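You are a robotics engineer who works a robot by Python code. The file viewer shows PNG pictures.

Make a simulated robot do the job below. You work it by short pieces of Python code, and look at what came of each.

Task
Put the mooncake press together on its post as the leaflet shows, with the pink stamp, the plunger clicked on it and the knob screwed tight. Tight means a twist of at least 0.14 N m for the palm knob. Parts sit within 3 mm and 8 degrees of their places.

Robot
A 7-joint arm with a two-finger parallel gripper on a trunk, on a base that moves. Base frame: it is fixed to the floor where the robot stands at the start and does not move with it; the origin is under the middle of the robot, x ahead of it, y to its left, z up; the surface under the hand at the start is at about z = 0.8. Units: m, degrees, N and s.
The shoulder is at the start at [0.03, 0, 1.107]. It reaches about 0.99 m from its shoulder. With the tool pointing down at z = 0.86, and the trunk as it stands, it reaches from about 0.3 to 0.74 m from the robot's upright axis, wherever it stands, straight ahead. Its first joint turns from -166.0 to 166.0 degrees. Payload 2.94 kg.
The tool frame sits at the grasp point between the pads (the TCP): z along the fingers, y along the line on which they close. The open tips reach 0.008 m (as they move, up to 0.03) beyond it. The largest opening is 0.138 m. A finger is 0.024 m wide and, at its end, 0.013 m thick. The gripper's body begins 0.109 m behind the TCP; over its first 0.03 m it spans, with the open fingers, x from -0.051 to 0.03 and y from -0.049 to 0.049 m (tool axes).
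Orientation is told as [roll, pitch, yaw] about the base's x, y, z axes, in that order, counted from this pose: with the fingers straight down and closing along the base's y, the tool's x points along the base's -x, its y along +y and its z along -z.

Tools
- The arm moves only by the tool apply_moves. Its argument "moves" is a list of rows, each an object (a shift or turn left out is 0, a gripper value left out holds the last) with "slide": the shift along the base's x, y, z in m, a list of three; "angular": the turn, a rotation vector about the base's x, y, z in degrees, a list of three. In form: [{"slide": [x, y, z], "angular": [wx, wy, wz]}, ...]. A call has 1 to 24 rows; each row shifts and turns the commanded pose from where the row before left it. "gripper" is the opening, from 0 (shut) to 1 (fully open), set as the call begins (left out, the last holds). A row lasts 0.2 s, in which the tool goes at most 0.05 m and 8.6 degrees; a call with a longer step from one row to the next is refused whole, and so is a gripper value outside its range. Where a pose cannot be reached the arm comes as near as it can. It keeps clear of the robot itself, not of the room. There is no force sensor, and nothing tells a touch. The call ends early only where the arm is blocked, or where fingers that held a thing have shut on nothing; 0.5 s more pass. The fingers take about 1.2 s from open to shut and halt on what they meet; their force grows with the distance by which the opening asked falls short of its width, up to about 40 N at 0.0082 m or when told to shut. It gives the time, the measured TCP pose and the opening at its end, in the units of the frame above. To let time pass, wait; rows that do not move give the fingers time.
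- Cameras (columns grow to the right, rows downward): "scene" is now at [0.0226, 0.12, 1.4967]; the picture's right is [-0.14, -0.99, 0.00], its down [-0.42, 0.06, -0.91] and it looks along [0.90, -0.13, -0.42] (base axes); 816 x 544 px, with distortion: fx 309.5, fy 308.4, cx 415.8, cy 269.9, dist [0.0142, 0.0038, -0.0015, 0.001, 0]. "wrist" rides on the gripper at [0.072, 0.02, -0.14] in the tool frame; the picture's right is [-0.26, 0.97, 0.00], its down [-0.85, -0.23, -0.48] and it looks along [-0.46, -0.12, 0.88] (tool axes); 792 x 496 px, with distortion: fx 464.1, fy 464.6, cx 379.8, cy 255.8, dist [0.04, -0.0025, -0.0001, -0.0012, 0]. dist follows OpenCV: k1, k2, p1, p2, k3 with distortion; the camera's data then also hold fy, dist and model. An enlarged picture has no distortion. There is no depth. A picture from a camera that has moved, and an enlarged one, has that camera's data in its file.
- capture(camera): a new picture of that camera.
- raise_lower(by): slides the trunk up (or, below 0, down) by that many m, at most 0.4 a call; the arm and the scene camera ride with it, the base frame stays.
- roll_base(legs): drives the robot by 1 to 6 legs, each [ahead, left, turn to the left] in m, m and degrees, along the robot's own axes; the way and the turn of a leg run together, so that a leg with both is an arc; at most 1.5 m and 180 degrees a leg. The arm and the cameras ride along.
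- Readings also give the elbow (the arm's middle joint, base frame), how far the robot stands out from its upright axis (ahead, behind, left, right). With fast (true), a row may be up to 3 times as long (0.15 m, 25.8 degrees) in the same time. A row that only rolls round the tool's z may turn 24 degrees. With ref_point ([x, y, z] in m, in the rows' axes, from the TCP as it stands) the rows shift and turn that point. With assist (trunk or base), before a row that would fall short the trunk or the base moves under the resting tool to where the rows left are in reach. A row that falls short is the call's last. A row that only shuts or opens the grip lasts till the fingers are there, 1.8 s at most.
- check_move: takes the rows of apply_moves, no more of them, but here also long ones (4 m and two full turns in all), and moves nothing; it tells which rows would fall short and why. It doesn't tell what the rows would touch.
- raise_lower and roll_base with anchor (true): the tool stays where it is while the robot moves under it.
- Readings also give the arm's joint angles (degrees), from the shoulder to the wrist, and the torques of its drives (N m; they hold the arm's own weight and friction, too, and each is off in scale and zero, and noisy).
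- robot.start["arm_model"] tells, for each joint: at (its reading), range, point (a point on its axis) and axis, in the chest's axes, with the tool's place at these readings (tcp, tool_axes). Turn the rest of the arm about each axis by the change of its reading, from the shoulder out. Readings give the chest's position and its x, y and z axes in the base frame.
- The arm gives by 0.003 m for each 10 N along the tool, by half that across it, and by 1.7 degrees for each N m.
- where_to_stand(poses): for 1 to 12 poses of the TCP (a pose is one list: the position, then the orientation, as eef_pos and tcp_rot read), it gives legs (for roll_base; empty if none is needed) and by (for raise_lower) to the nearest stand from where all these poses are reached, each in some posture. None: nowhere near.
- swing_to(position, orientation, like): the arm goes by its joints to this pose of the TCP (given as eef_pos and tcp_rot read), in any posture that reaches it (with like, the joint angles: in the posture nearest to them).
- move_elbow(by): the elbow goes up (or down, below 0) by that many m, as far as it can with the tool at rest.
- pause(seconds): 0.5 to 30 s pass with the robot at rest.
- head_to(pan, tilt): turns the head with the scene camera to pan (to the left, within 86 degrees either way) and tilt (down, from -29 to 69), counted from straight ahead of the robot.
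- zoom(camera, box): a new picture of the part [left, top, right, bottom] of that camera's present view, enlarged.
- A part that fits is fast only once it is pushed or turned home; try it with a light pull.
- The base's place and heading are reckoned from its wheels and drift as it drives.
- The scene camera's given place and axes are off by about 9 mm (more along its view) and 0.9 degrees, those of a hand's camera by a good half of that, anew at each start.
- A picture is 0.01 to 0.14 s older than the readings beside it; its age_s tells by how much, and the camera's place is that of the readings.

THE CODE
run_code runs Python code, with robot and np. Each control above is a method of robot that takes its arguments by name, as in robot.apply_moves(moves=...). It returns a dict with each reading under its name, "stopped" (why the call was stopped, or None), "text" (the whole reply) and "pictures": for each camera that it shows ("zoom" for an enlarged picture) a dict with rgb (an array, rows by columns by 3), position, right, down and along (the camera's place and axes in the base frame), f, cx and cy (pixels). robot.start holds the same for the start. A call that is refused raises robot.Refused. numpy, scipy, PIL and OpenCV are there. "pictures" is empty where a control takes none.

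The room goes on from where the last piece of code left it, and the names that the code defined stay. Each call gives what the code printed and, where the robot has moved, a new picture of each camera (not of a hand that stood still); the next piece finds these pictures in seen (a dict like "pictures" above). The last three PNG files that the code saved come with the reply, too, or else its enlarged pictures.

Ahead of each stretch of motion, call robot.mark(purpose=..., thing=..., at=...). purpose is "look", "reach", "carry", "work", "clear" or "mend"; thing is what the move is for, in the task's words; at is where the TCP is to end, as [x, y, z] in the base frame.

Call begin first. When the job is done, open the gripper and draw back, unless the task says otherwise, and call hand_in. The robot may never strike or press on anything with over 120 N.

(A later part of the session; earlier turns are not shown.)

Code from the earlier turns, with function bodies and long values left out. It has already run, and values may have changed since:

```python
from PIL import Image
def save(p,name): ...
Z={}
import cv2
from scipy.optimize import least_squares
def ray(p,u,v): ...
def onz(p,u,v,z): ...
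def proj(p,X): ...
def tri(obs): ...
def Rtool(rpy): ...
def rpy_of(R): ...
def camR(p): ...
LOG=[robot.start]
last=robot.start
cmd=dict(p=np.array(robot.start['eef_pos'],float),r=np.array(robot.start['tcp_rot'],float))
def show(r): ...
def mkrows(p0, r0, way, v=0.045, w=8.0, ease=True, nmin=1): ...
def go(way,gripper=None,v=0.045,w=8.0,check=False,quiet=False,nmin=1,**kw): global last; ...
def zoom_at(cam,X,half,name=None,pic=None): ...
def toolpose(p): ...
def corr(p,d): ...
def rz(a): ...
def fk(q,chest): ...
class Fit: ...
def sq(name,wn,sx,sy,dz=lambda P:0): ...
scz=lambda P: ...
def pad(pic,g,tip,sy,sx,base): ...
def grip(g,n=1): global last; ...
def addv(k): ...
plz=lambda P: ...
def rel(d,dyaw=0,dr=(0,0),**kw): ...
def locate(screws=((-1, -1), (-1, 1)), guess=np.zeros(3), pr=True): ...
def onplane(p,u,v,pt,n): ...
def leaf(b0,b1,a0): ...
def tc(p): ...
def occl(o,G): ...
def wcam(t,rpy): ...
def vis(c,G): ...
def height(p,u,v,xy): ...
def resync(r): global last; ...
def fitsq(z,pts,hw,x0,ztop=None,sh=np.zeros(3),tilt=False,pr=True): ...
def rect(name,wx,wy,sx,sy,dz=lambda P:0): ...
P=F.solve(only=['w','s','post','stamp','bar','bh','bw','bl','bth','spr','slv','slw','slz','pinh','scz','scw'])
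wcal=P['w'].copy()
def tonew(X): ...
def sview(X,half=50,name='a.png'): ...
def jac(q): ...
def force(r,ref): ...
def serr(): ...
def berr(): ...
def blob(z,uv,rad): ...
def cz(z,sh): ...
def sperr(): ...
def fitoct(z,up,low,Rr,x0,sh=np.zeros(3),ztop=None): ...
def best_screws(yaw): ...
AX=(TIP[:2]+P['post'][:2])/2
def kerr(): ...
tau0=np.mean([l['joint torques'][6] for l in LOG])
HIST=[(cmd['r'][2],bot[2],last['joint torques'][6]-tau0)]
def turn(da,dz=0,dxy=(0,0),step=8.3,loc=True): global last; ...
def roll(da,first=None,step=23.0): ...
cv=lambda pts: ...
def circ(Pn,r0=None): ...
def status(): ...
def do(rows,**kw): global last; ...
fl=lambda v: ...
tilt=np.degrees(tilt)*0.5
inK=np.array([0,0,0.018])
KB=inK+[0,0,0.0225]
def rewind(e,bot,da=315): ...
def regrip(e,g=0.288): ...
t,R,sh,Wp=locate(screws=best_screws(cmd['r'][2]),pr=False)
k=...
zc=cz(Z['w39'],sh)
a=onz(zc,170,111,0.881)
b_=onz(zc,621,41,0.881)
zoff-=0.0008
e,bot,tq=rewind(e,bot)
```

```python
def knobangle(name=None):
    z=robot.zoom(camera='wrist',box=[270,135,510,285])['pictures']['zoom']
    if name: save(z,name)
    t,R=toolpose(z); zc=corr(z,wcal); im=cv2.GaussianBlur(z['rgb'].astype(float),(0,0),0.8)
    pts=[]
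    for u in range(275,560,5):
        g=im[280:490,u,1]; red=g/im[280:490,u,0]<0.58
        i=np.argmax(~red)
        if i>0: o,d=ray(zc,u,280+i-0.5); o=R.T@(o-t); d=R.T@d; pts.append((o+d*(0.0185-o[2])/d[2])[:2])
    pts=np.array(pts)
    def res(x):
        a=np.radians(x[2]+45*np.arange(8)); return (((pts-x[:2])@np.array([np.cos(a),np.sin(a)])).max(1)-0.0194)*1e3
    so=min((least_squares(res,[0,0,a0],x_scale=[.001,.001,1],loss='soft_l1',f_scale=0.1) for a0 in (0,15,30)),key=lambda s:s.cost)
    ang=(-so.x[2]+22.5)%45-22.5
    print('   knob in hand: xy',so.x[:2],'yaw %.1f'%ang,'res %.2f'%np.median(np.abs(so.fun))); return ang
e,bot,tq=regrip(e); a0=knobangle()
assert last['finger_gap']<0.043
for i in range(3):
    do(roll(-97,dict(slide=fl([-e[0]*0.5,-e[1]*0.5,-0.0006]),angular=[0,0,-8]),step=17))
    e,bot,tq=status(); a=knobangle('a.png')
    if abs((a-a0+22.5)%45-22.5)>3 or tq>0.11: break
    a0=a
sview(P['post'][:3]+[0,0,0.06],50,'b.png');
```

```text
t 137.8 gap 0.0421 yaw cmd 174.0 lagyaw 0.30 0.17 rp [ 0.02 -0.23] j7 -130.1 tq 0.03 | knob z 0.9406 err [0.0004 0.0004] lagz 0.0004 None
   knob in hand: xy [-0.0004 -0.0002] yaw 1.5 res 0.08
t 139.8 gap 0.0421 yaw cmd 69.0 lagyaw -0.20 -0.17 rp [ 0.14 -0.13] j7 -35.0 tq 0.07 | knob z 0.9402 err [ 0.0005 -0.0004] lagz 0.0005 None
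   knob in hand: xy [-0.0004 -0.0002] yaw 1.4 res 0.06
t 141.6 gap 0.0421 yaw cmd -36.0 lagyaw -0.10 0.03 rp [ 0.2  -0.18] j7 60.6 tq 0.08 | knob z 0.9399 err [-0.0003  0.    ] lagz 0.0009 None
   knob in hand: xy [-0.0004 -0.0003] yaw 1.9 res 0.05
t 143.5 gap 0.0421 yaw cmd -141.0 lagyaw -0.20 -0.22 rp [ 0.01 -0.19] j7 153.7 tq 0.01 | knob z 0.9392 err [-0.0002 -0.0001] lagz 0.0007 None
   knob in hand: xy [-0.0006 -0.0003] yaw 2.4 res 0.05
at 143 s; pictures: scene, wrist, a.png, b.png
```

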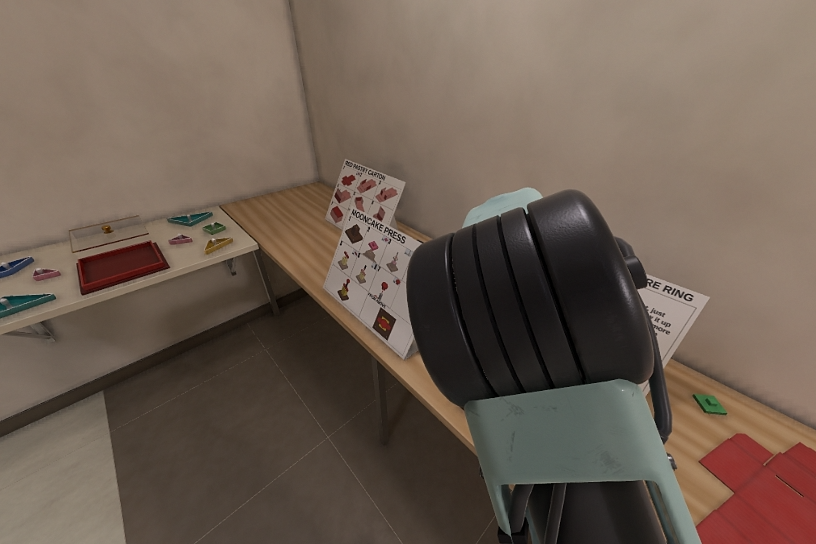

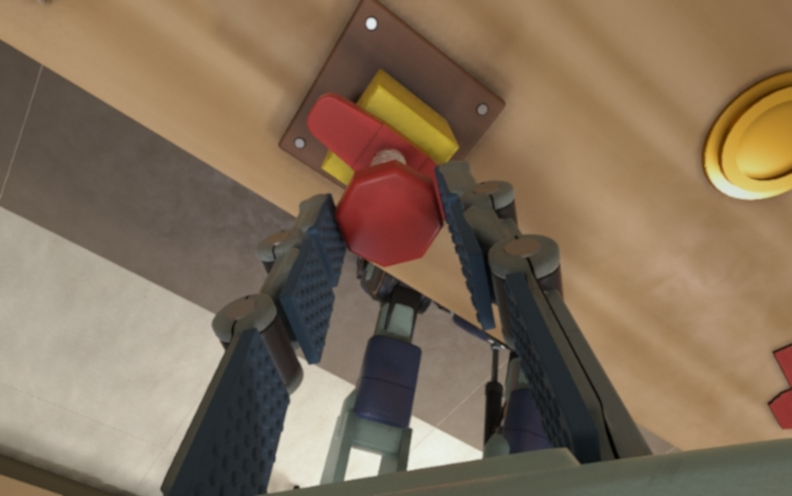

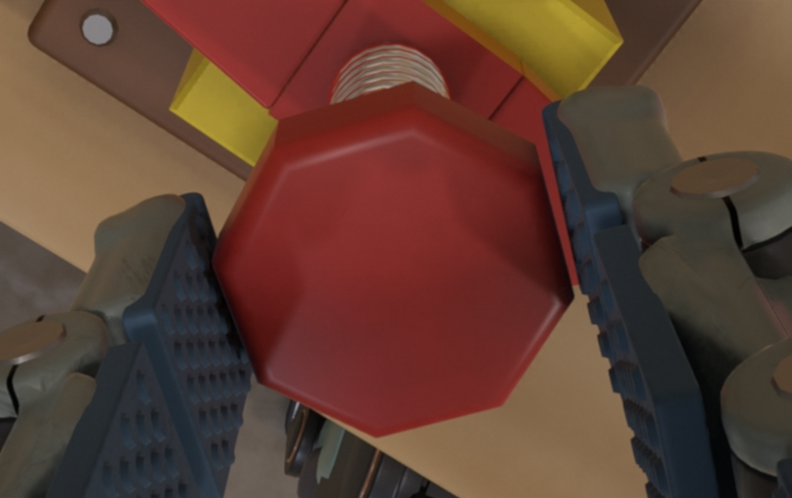

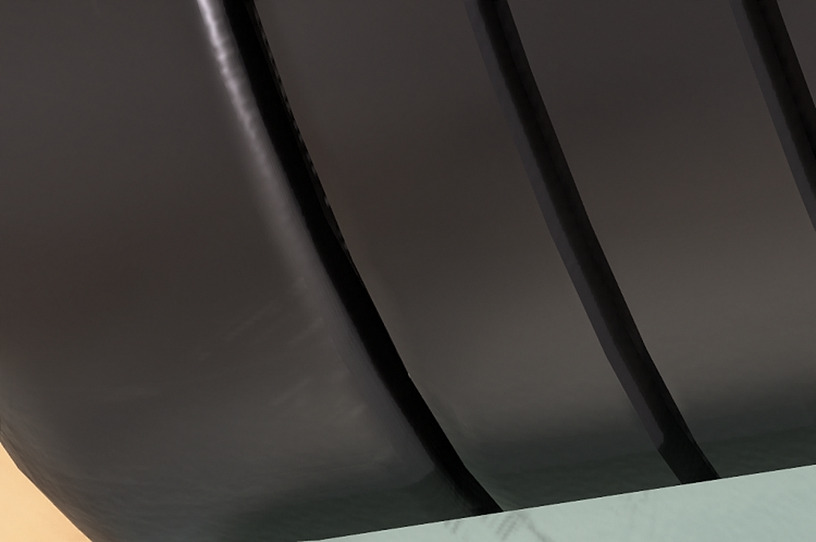

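```python
e,bot,tq=rewind(e,bot,270)
Z['s41']=sview(P['post'][:3]+[0,0,0.06],50,None)
e,bot,tq=regrip(e); a0=knobangle()
assert last['finger_gap']<0.043
for i in range(6):
    do(roll(-32,dict(slide=fl([-e[0]*0.5,-e[1]*0.5,-0.0003 if i<3 else -0.00015]),angular=[0,0,-8]),step=11))
    e,bot,tq=status(); a=knobangle('a.png')
    if abs((a-a0+22.5)%45-22.5)>2 or tq>0.12: break
    a0=a
sview(P['post'][:3]+[0,0,0.06],50,'b.png');
```

```text
t 147.1 gap 0.0551 yaw cmd 129.0 lagyaw 0.30 0.27 rp [ 0.01 -0.15] j7 -89.6 tq -0.01 | knob z 0.9391 err [0.0002 0.    ] lagz -0.0000 None
t 148.0 gap 0.0417 yaw cmd 129.0 lagyaw -0.10 -0.07 rp [-0.25 -0.2 ] j7 -89.3 tq 0.03 | knob z 0.9394 err [-0.0003 -0.0006] lagz 0.0005 None
   knob in hand: xy [-0.0004 -0.0003] yaw 1.6 res 0.07
t 149.2 gap 0.0417 yaw cmd 89.0 lagyaw -0.30 -0.21 rp [-0.01 -0.28] j7 -52.6 tq 0.07 | knob z 0.9389 err [-0.0004 -0.0002] lagz 0.0003 None
   knob in hand: xy [-0.0005 -0.0003] yaw 1.9 res 0.04
t 150.3 gap 0.0417 yaw cmd 49.0 lagyaw -0.30 -0.26 rp [ 0.15 -0.22] j7 -16.6 tq 0.03 | knob z 0.9386 err [0.0001 0.0001] lagz 0.0003 None
   knob in hand: xy [-0.0004 -0.0002] yaw 1.8 res 0.04
t 151.4 gap 0.0417 yaw cmd 9.0 lagyaw -0.40 -0.26 rp [ 0.01 -0.07] j7 20.0 tq 0.01 | knob z 0.9386 err [0.0003 0.0001] lagz 0.0006 None
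   knob in hand: xy [-0.0005 -0.0002] yaw 1.8 res 0.06
t 152.5 gap 0.0417 yaw cmd -31.0 lagyaw 0.00 -0.04 rp [0.17 0.02] j7 55.3 tq 0.04 | knob z 0.9386 err [-0.0002  0.0002] lagz 0.0008 None
   knob in hand: xy [-0.0005 -0.0003] yaw 2.1 res 0.05
t 153.6 gap 0.0417 yaw cmd -71.0 lagyaw -0.20 -0.14 rp [0.07 0.11] j7 91.4 tq 0.03 | knob z 0.9383 err [0.0001 0.0003] lagz 0.0007 None
   knob in hand: xy [-0.0003  0.0016] yaw -0.7 res 0.34
at 154 s; pictures: scene, wrist, a.png, b.png
```

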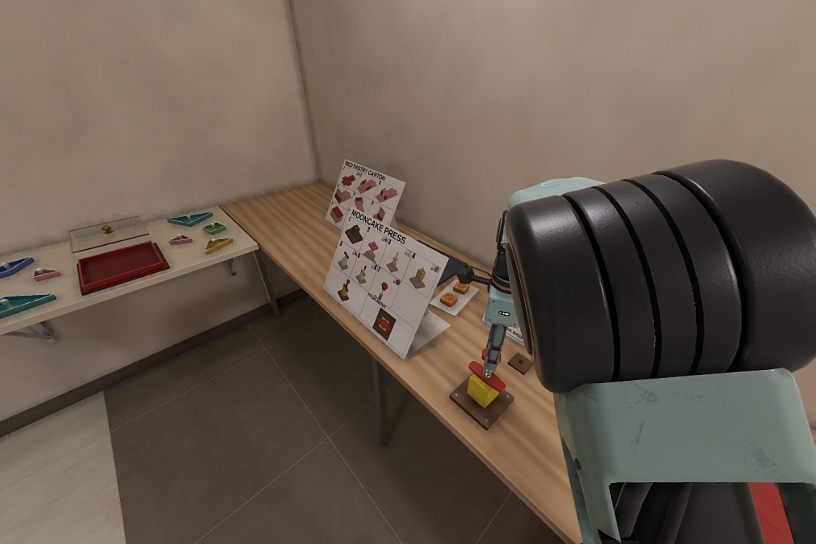

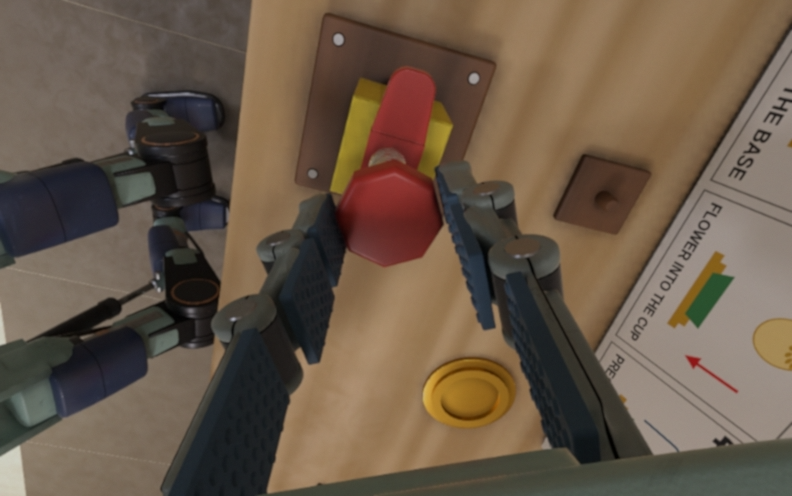

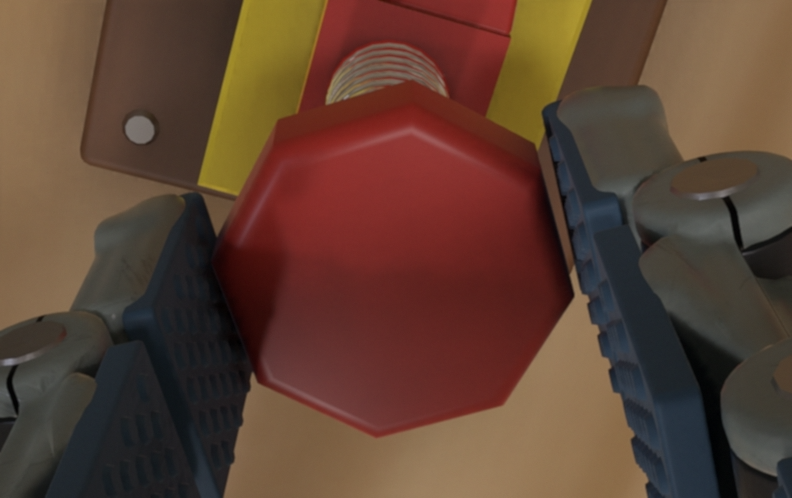

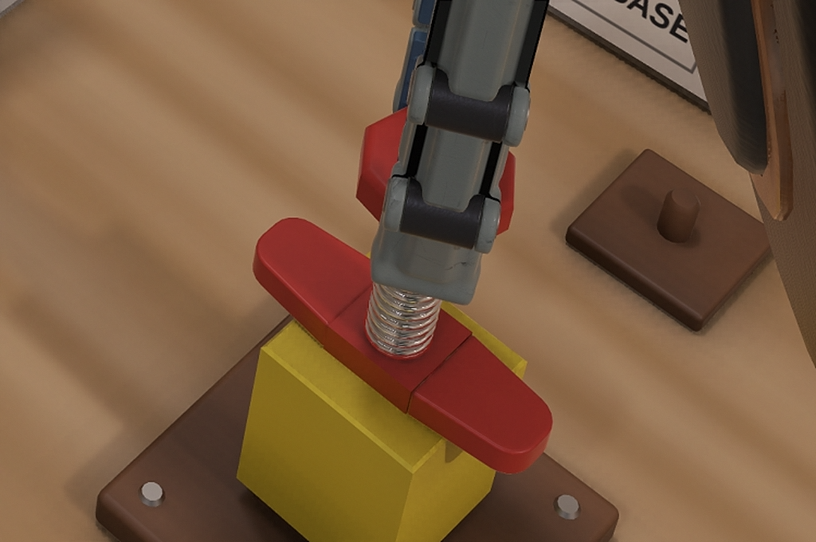

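```python
def knobangle(name=None):
    z=robot.zoom(camera='wrist',box=[270,135,510,285])['pictures']['zoom']
    if name: save(z,name)
    t,R=toolpose(z); zc=corr(z,wcal); im=cv2.GaussianBlur(z['rgb'].astype(float),(0,0),0.8)
    red=((im[...,0]-2*im[...,1]+im[...,2])/(im[...,0]+5)>0.2)&(im[...,1]/(im[...,0]+1)<0.72)
    pts=[]
    for u in range(275,560,5):
        i=np.argmax(~red[280:490,u])
        if i>0: o,d=ray(zc,u,280+i-0.5); o=R.T@(o-t); d=R.T@d; pts.append((o+d*(0.0185-o[2])/d[2])[:2])
    pts=np.array(pts)
    def res(x):
        a=np.radians(x[2]+45*np.arange(8)); return (((pts-x[:2])@np.array([np.cos(a),np.sin(a)])).max(1)-0.0194)*1e3
    so=min((least_squares(res,[0,0,a0],x_scale=[.001,.001,1],loss='soft_l1',f_scale=0.1) for a0 in (0,15,30)),key=lambda s:s.cost)
    ang=(-so.x[2]+22.5)%45-22.5
    print('   knob in hand: xy',so.x[:2],'yaw %.1f'%ang,'res %.2f'%np.median(np.abs(so.fun))); return ang
a0=knobangle()
for i in range(2):
    do(roll(-27,dict(slide=fl([-e[0]*0.5,-e[1]*0.5,-0.00015]),angular=[0,0,-8]),step=9))
    e,bot,tq=status(); a=knobangle('a.png')
    if abs((a-a0+22.5)%45-22.5)>2 or tq>0.12: break
    a0=a
```

```text
knob in hand: xy [-0.0006 -0.0004] yaw 2.4 res 0.04
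t 154.7 gap 0.0417 yaw cmd -106.0 lagyaw -0.20 -0.19 rp [0.04 0.1 ] j7 123.0 tq 0.04 | knob z 0.9382 err [-0.0001 -0.0002] lagz 0.0007 None
   knob in hand: xy [-0.0007 -0.0003] yaw 2.3 res 0.04
t 155.9 gap 0.0417 yaw cmd -141.0 lagyaw 0.00 0.00 rp [-0.09  0.09] j7 153.2 tq 0.03 | knob z 0.9381 err [0.0005 0.0003] lagz 0.0007 None
   knob in hand: xy [-0.0006 -0.0003] yaw 2.2 res 0.04
at 156 s; pictures: scene, wrist, a.png
```

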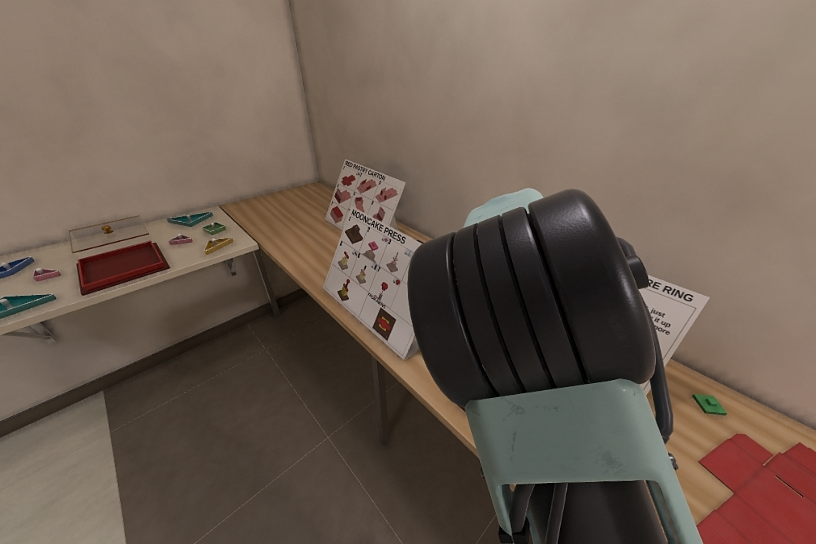

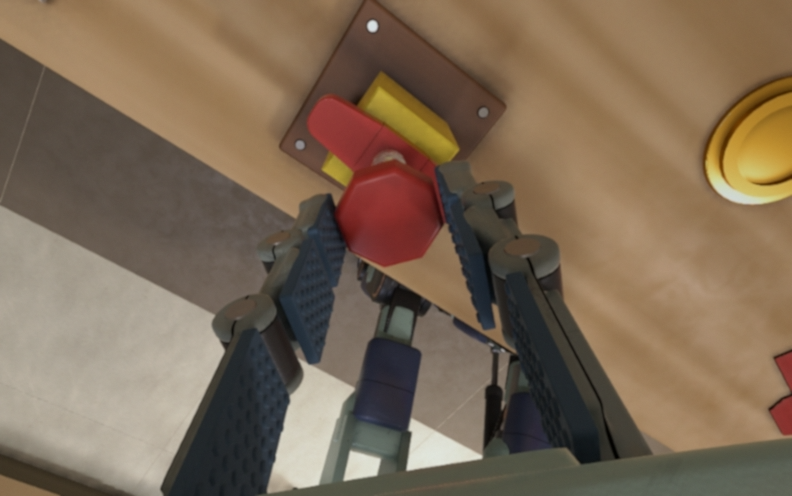

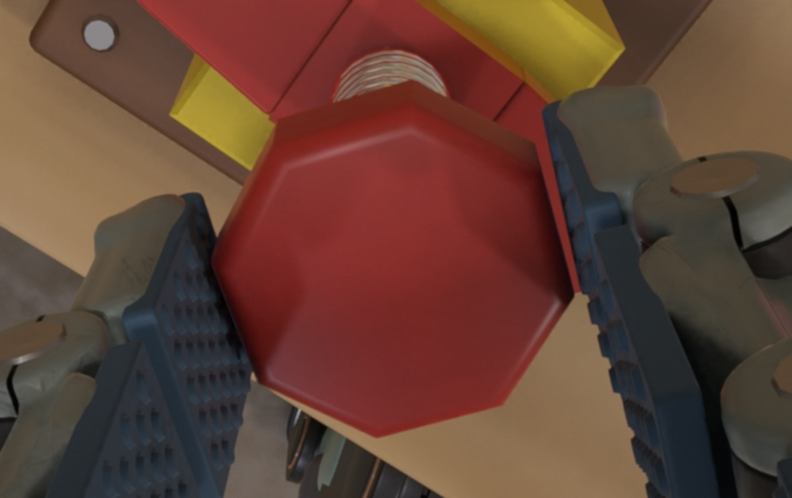

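```python
e,bot,tq=rewind(e,bot,270)
Z['s42']=sview(P['post'][:3]+[0,0,0.06],50,None)
Image.fromarray(np.hstack([Z['s41']['rgb'][60:400,250:600],Z['s42']['rgb'][60:400,250:600]])).resize((1400,680),Image.LANCZOS).save('c.png')
e,bot,tq=regrip(e); a0=knobangle()
assert last['finger_gap']<0.043
for i in range(6):
    do(roll(-32,dict(slide=fl([-e[0]*0.5,-e[1]*0.5,-0.0003 if i<2 else -0.00015]),angular=[0,0,-8]),step=11))
    e,bot,tq=status(); a=knobangle('a.png')
    if abs((a-a0+22.5)%45-22.5)>2 or tq>0.12: break
    a0=a
sview(P['post'][:3]+[0,0,0.06],50,'b.png');
```

```text
t 159.4 gap 0.0547 yaw cmd 129.0 lagyaw 0.10 0.08 rp [-0.04  0.02] j7 -89.0 tq 0.01 | knob z 0.9385 err [0.0002 0.0005] lagz 0.0005 None
t 160.6 gap 0.0424 yaw cmd 129.0 lagyaw 0.00 -0.01 rp [-0.05  0.02] j7 -89.0 tq 0.01 | knob z 0.9386 err [0.0003 0.0003] lagz 0.0009 None
   knob in hand: xy [-0.0001 -0.0002] yaw 2.0 res 0.06
t 161.8 gap 0.0424 yaw cmd 89.0 lagyaw -0.30 -0.14 rp [-0.22 -0.06] j7 -52.9 tq 0.08 | knob z 0.9383 err [0.     0.0002] lagz 0.0008 None
   knob in hand: xy [-0.0001 -0.0003] yaw 2.3 res 0.05
t 162.9 gap 0.0415 yaw cmd 49.0 lagyaw -0.20 -0.16 rp [-0.02 -0.19] j7 -16.2 tq 0.08 | knob z 0.9370 err [-0.0006 -0.0011] lagz -0.0002 None
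   knob in hand: xy [-0.002  -0.0003] yaw -20.0 res 0.04
at 163 s; pictures: scene, wrist, c.png, a.png, b.png
```

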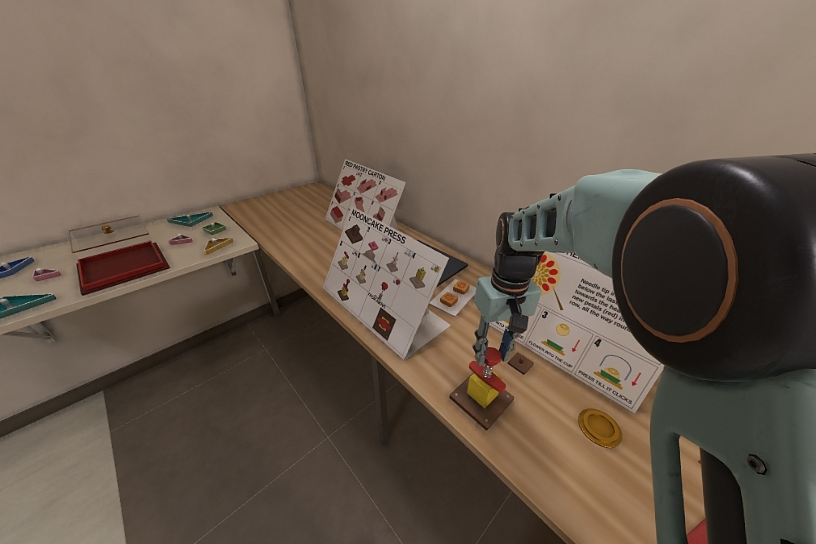

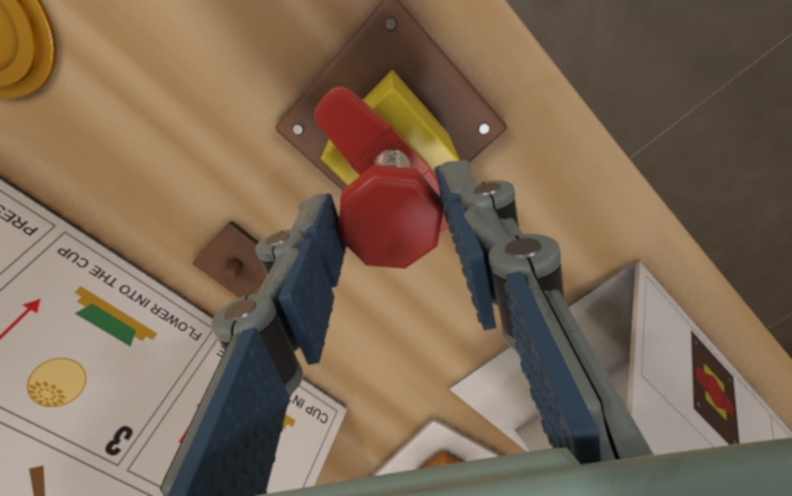

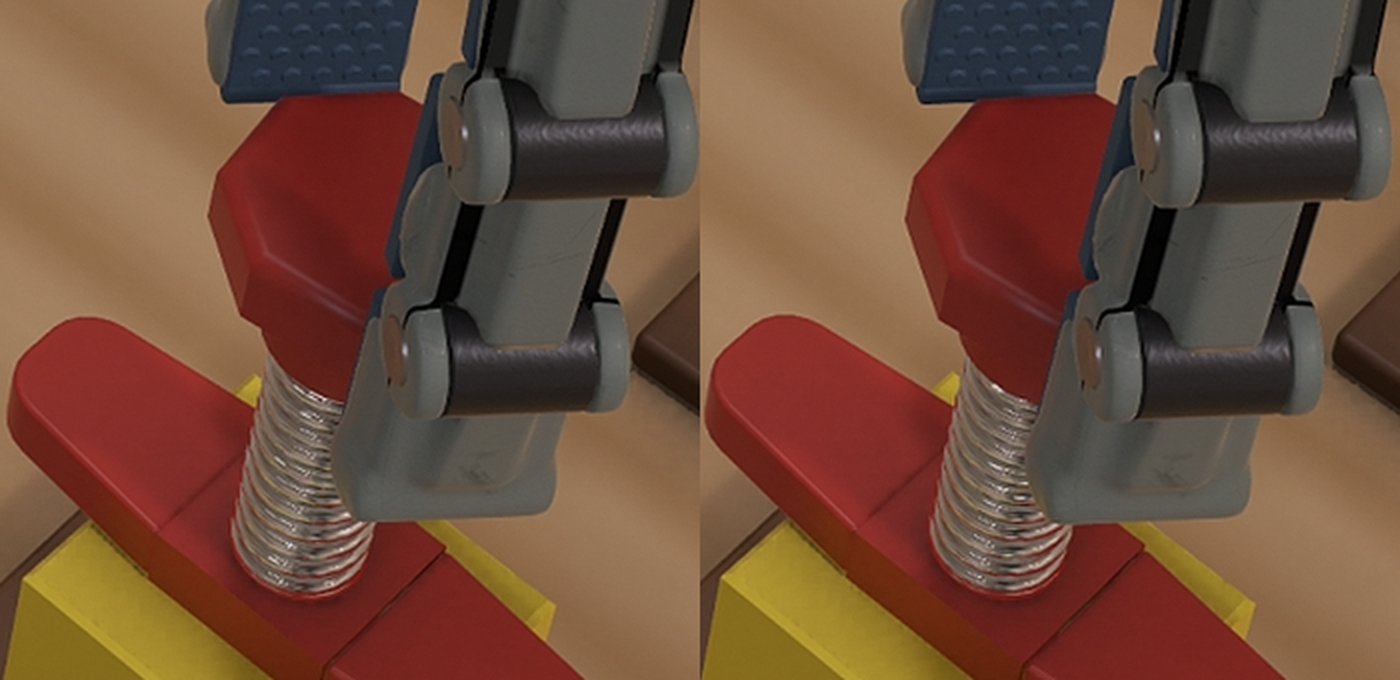

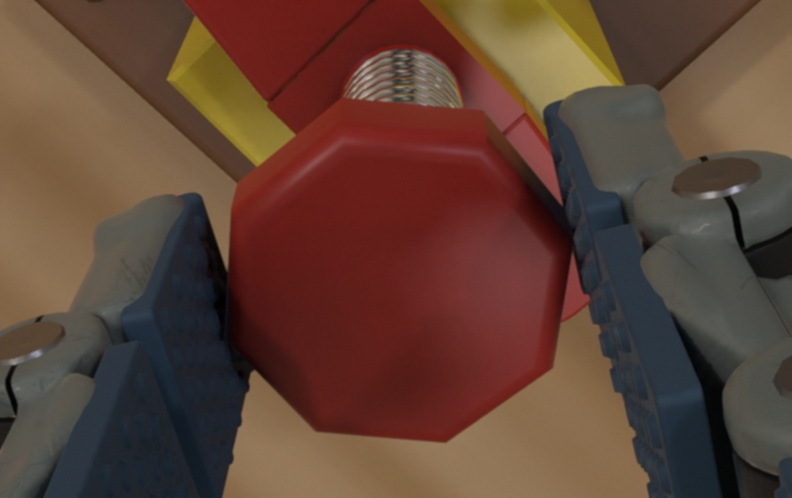

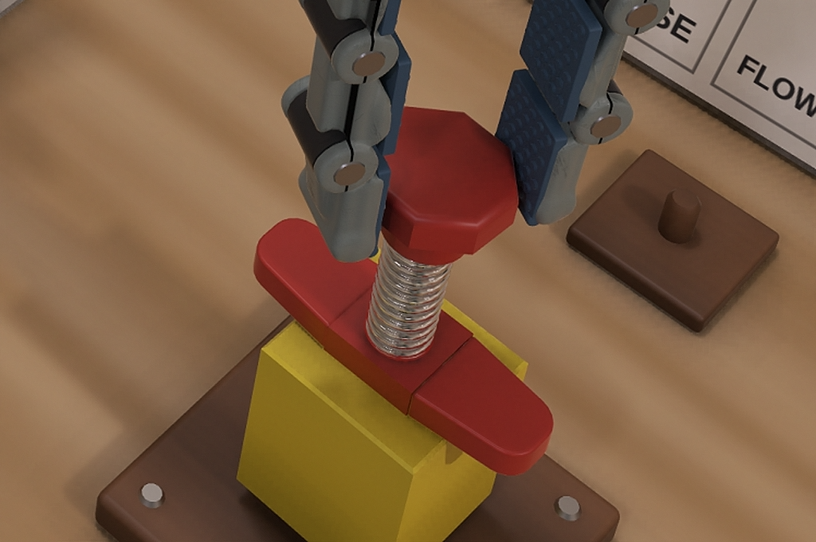

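```python
do([dict(slide=[0,0,-0.0008]),{}],gripper=0.255); e,bot,tq=status(); a0=knobangle()
for i in range(6):
    do([dict(angular=[0,0,-0.6 if tq>0.15 else -0.8])])
    e,bot,tq=status(); a=knobangle('a.png')
    if tq>0.24: break
sview(P['post'][:3]+[0,0,0.06],50,'b.png');
```

```text
t 163.6 gap 0.0415 yaw cmd 49.0 lagyaw -0.20 -0.15 rp [-0.03 -0.2 ] j7 -16.2 tq 0.01 | knob z 0.9370 err [-0.0007 -0.001 ] lagz 0.0006 None
   knob in hand: xy [-0.002  -0.0003] yaw -20.0 res 0.04
t 164.2 gap 0.0415 yaw cmd 48.2 lagyaw 0.40 0.46 rp [ 0.04 -0.22] j7 -16.2 tq 0.14 | knob z 0.9371 err [-0.0006 -0.0012] lagz 0.0007 None
   knob in hand: xy [-0.002  -0.0003] yaw -20.0 res 0.04
t 164.6 gap 0.0415 yaw cmd 47.4 lagyaw 0.40 0.49 rp [ 0.02 -0.17] j7 -15.4 tq 0.17 | knob z 0.9371 err [-0.0006 -0.0011] lagz 0.0007 None
   knob in hand: xy [-0.002  -0.0003] yaw -20.1 res 0.04
t 165.0 gap 0.0415 yaw cmd 46.8 lagyaw 0.30 0.31 rp [ 0.1  -0.13] j7 -14.9 tq 0.17 | knob z 0.9370 err [-0.0004 -0.0011] lagz 0.0007 None
   knob in hand: xy [-0.002  -0.0003] yaw -20.1 res 0.03
t 165.4 gap 0.0415 yaw cmd 46.2 lagyaw 0.20 0.15 rp [ 0.18 -0.05] j7 -14.2 tq 0.19 | knob z 0.9370 err [-0.0002 -0.0012] lagz 0.0007 None
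   knob in hand: xy [-0.002  -0.0003] yaw -20.0 res 0.04
t 165.8 gap 0.0415 yaw cmd 45.6 lagyaw 0.10 0.14 rp [ 0.02 -0.12] j7 -13.6 tq 0.20 | knob z 0.9372 err [-0.0006 -0.001 ] lagz 0.0008 None
   knob in hand: xy [-0.002  -0.0003] yaw -20.0 res 0.04
t 166.3 gap 0.0415 yaw cmd 45.0 lagyaw 0.00 -0.01 rp [-0.06 -0.01] j7 -12.8 tq 0.21 | knob z 0.9372 err [-0.0006 -0.0008] lagz 0.0008 None
   knob in hand: xy [-0.002  -0.0003] yaw -20.0 res 0.04
at 166 s; pictures: scene, wrist, a.png, b.png
```

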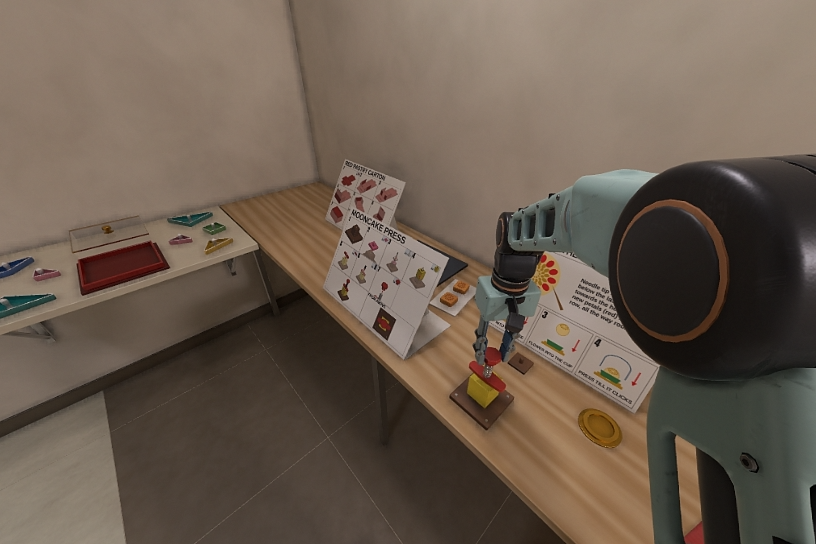

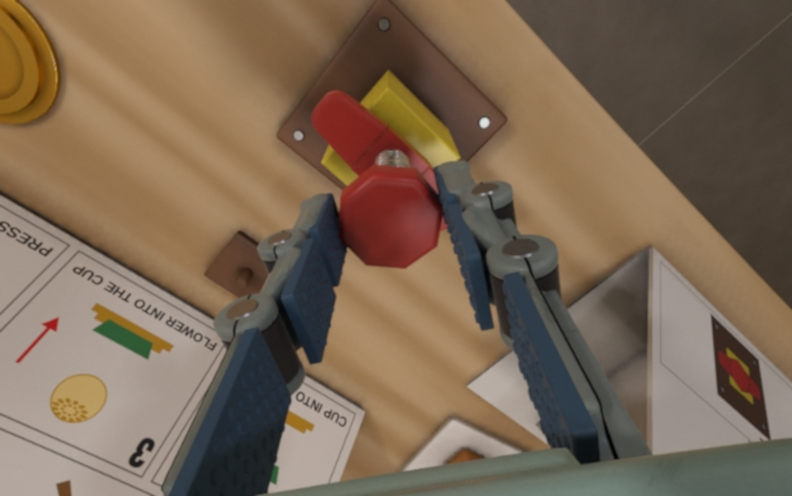

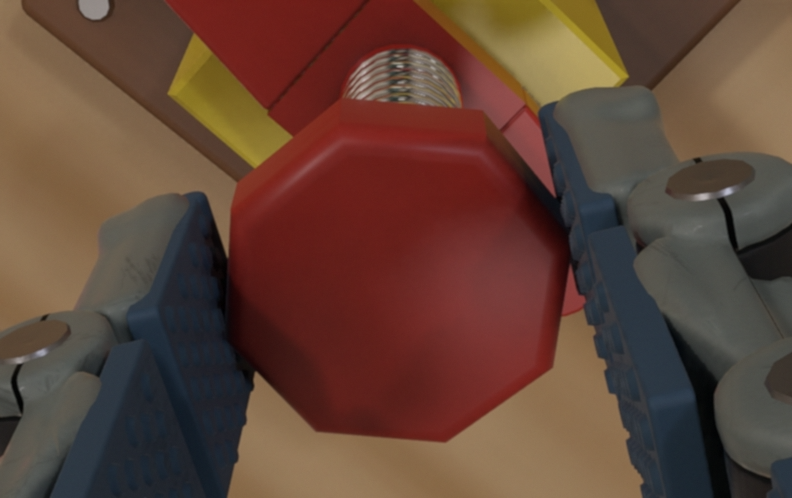

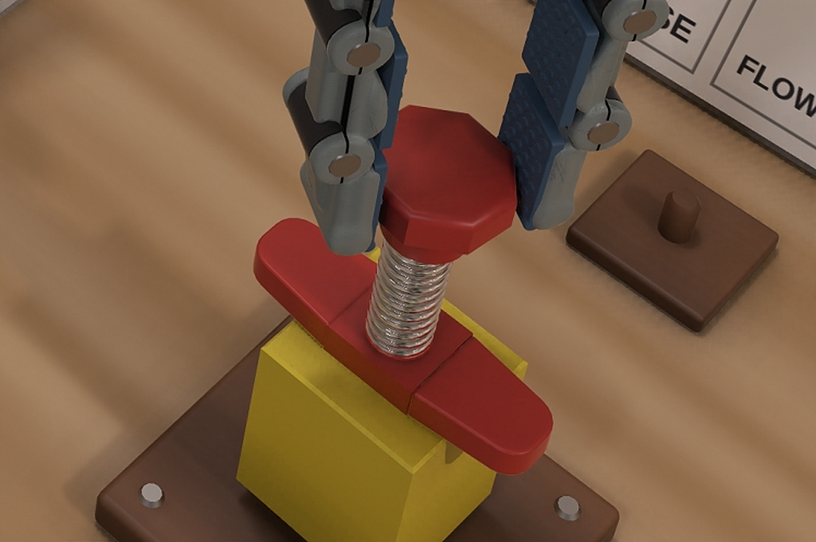

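```python
T=[]
for i in range(3):
    do([dict(angular=[0,0,-1.8])])
    e,bot,tq=status(); a=knobangle('a.png'); T.append(tq)
    if tq>0.31 or (len(T)>1 and np.mean(T[-2:])>0.255): break
sview(P['post'][:3]+[0,0,0.05],55,'b.png');
```

```text
t 166.8 gap 0.0415 yaw cmd 43.2 lagyaw 0.10 0.27 rp [-0.05  0.03] j7 -11.3 tq 0.22 | knob z 0.9373 err [-0.0006 -0.0008] lagz 0.0010 None
   knob in hand: xy [-0.002  -0.0003] yaw -20.1 res 0.04
t 167.2 gap 0.0415 yaw cmd 41.4 lagyaw 0.50 0.38 rp [ 0.01 -0.  ] j7 -10.0 tq 0.23 | knob z 0.9371 err [-0.0006 -0.001 ] lagz 0.0007 None
   knob in hand: xy [-0.002  -0.0003] yaw -19.9 res 0.04
t 167.6 gap 0.0415 yaw cmd 39.6 lagyaw 0.70 0.50 rp [0.01 0.02] j7 -8.4 tq 0.26 | knob z 0.9373 err [-0.0005 -0.0008] lagz 0.0009 None
   knob in hand: xy [-0.002  -0.0003] yaw -20.0 res 0.04
at 168 s; pictures: scene, wrist, a.png, b.png
```

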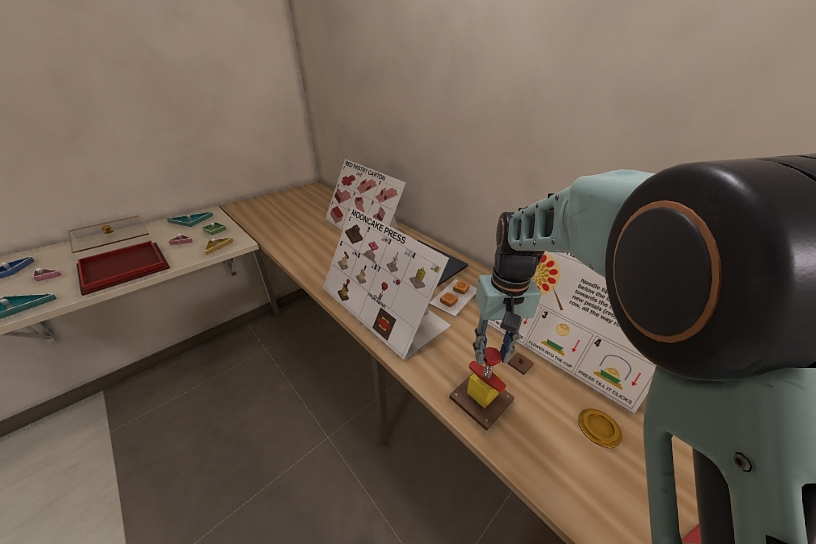

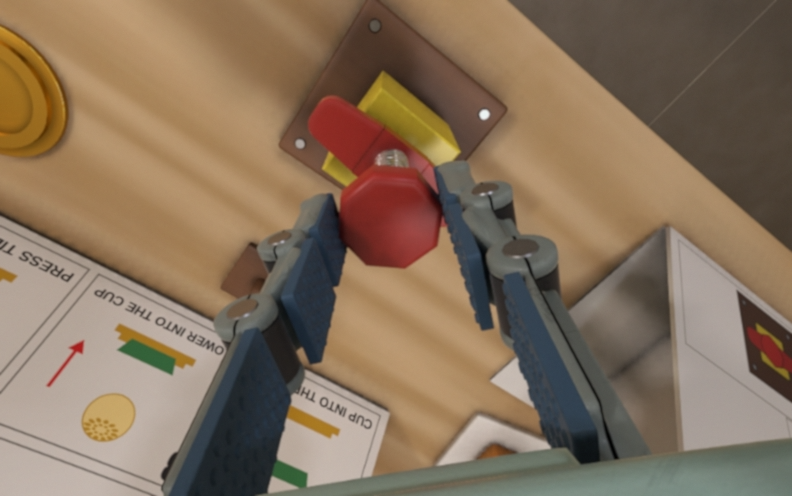

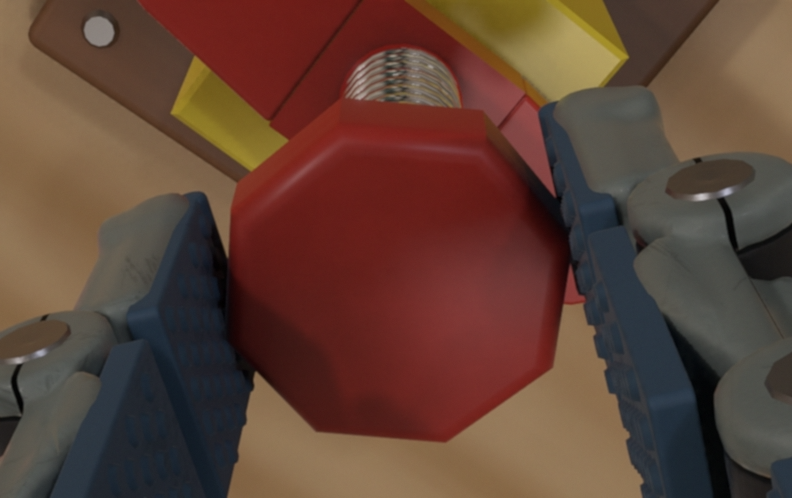

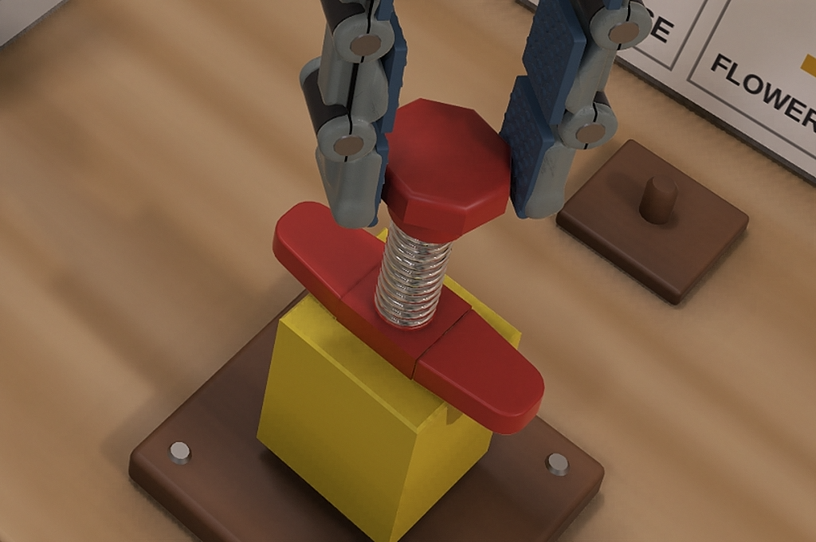

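```python
robot.mark(purpose='clear',thing='palm knob',at=[0.43,-0.02,1.11])
do([dict(slide=[0,0,0.0008]),{}],gripper=0.75); print(last['finger_gap'])
assert last['finger_gap']>0.055
t,R,sh43,W43=locate(screws=best_screws(cmd['r'][2]))
Z['w43']=robot.zoom(camera='wrist',box=[230,60,570,280])['pictures']['zoom']; save(Z['w43'],'a.png')
p=cmd['p'].copy(); rr=cmd['r'].copy()
r=go([(p+[0,0,0.06],rr),([0.44,-0.02,1.11],rr)],v=0.035)
W44=robot.capture(camera='wrist')['pictures']['wrist']
Z['w44']=zoom_at('wrist',P['post'][:3]+[0,0,0.03],170,'b.png',corr(W44,wcal))
Z['s44']=sview(P['post'][:3]+[0,0,0.03],62,'c.png')
```

```text
0.1039
shift [-0.0006  0.0011  0.0001] areas [np.int32(3141), np.int32(2508)] res [0.0001, 0.0001] tool [0.4581 0.0078 0.9775] [ 0.0388 -0.1196 39.4494]
cmd [ 0.44 -0.02  1.11] [ 0.0942  0.017  39.6   ]
t 170.4 pos [0.4393, -0.0222, 1.1108] rot [0.0, -0.1, 39.5] gap 0.1039 stopped None
  q [-43.8, 18.2, -11.7, 87.0, 3.8, 75.1, -8.3] tau [0.6, -17.09, -0.88, -10.47, 0.02, 0.03, -0.04] chest [0.0029, -0.2968, 1.108]
at 170 s; pictures: scene, wrist, a.png, b.png, c.png
```

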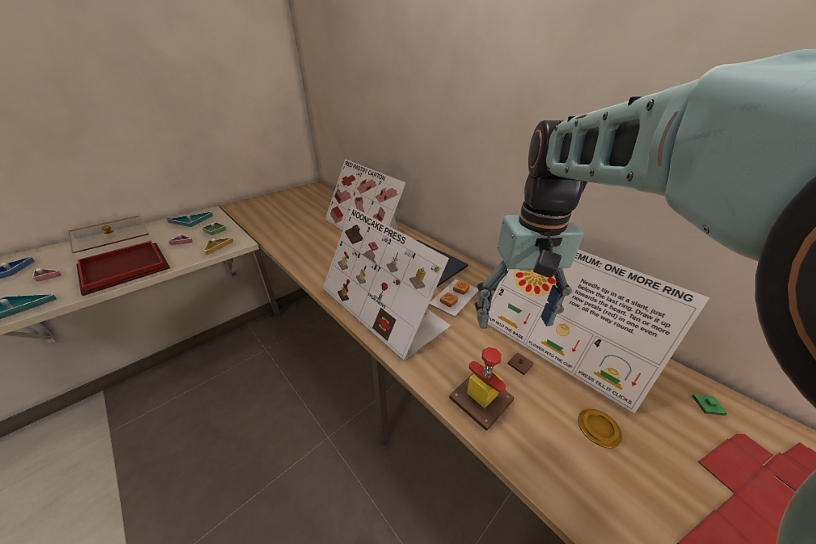

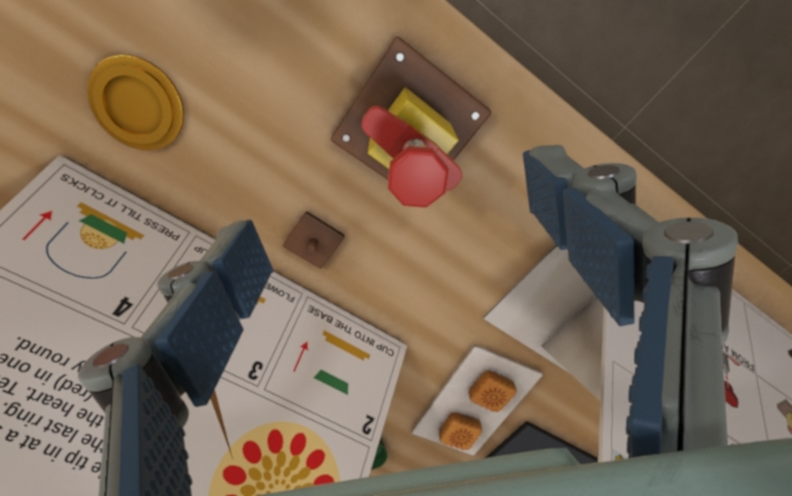

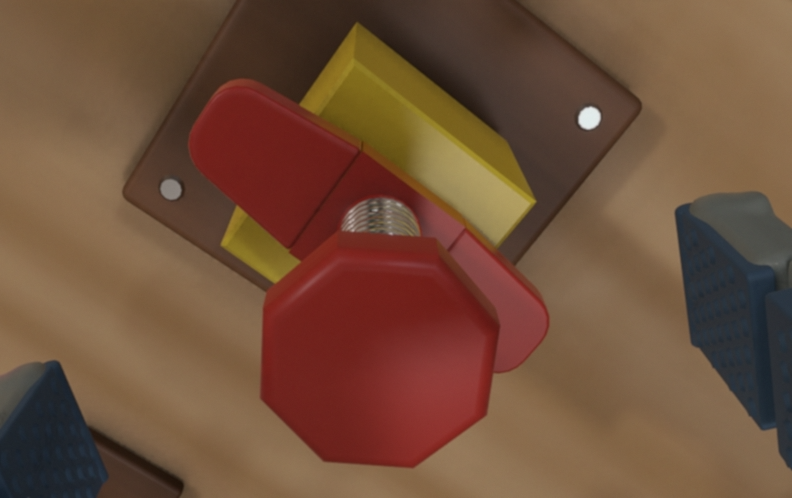

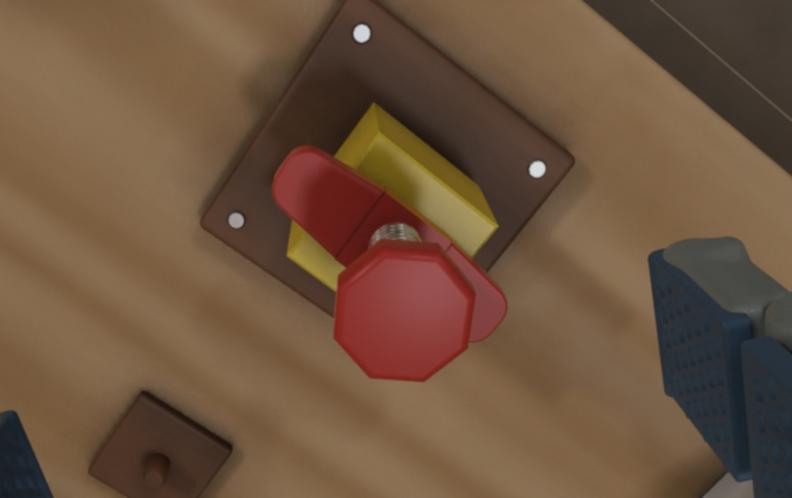

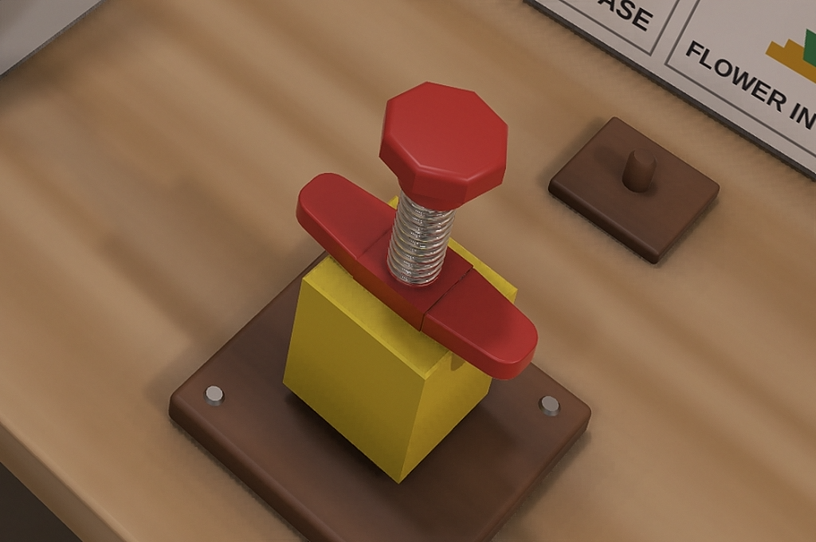

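```python
print('post',P['post'])
s=fitsq(Z['w43'],dict(A=(355,58),B=(537,201),D=(220,245)),0.026,[0.458,0.009,0.881,-11],sh=sh43)
b=fitsq(Z['w43'],dict(A=(360,151),B=(464,229),D=(289,251)),0.014,[0.458,0.009,0.892,-11],sh=sh43,ztop=0.8924)
k=fitoct(Z['w43'],[(260,398),(325,462),(414,467),(487,415),(499,326)],[(340,232),(436,238)],0.021,[0.458,0.009,0.96,19.5],sh=sh43)
for n,x in (('sleeve',s),('bar',b),('knob',k)): print(n,'offset mm',((x[:2]-P['post'][:2])*1e3).round(1),'z',x[2].round(4),'yaw',(x[3]-P['post'][3]).round(1))
save(robot.zoom(camera='scene',box=[300,150,730,440])['pictures']['zoom'],'a.png')
```

```text
post [  0.4581   0.0091   0.8581 -10.6022]
fit [  0.4579   0.009    0.8821 -12.2575  -0.      -0.       0.02  ] res [-0.7 -0.6  0.   0.7  0.7 -0.1]
fit [  0.4588   0.0088   0.8924 -12.0353   0.       0.       0.02  ] res [ 2.1  0.  -0.4 -1.3 -1.8  1.3]
oct [ 0.4589  0.0092  0.9587 20.5284  0.0089  0.021 ] [ 1.   0.5 -1.4 -1.1  0.6  0.2  0.2 -0.7  1.   1.1 -0.9 -0.5 -0.5  0.5]
sleeve offset mm [-0.1 -0.1] z 0.8821 yaw -1.7
bar offset mm [ 0.7 -0.3] z 0.8924 yaw -1.4
knob offset mm [0.8 0.1] z 0.9587 yaw 31.1
at 170 s; pictures: a.png
```

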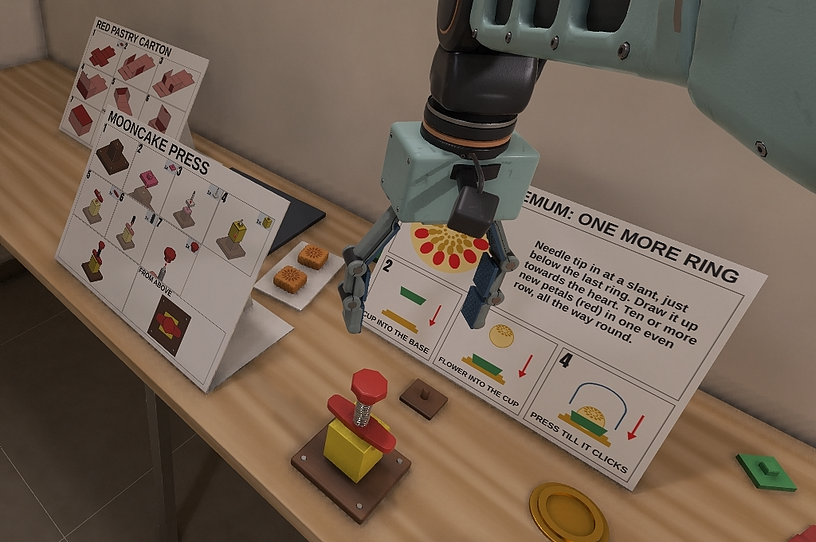

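Request:
hand_in()

```text
Handed in.
```

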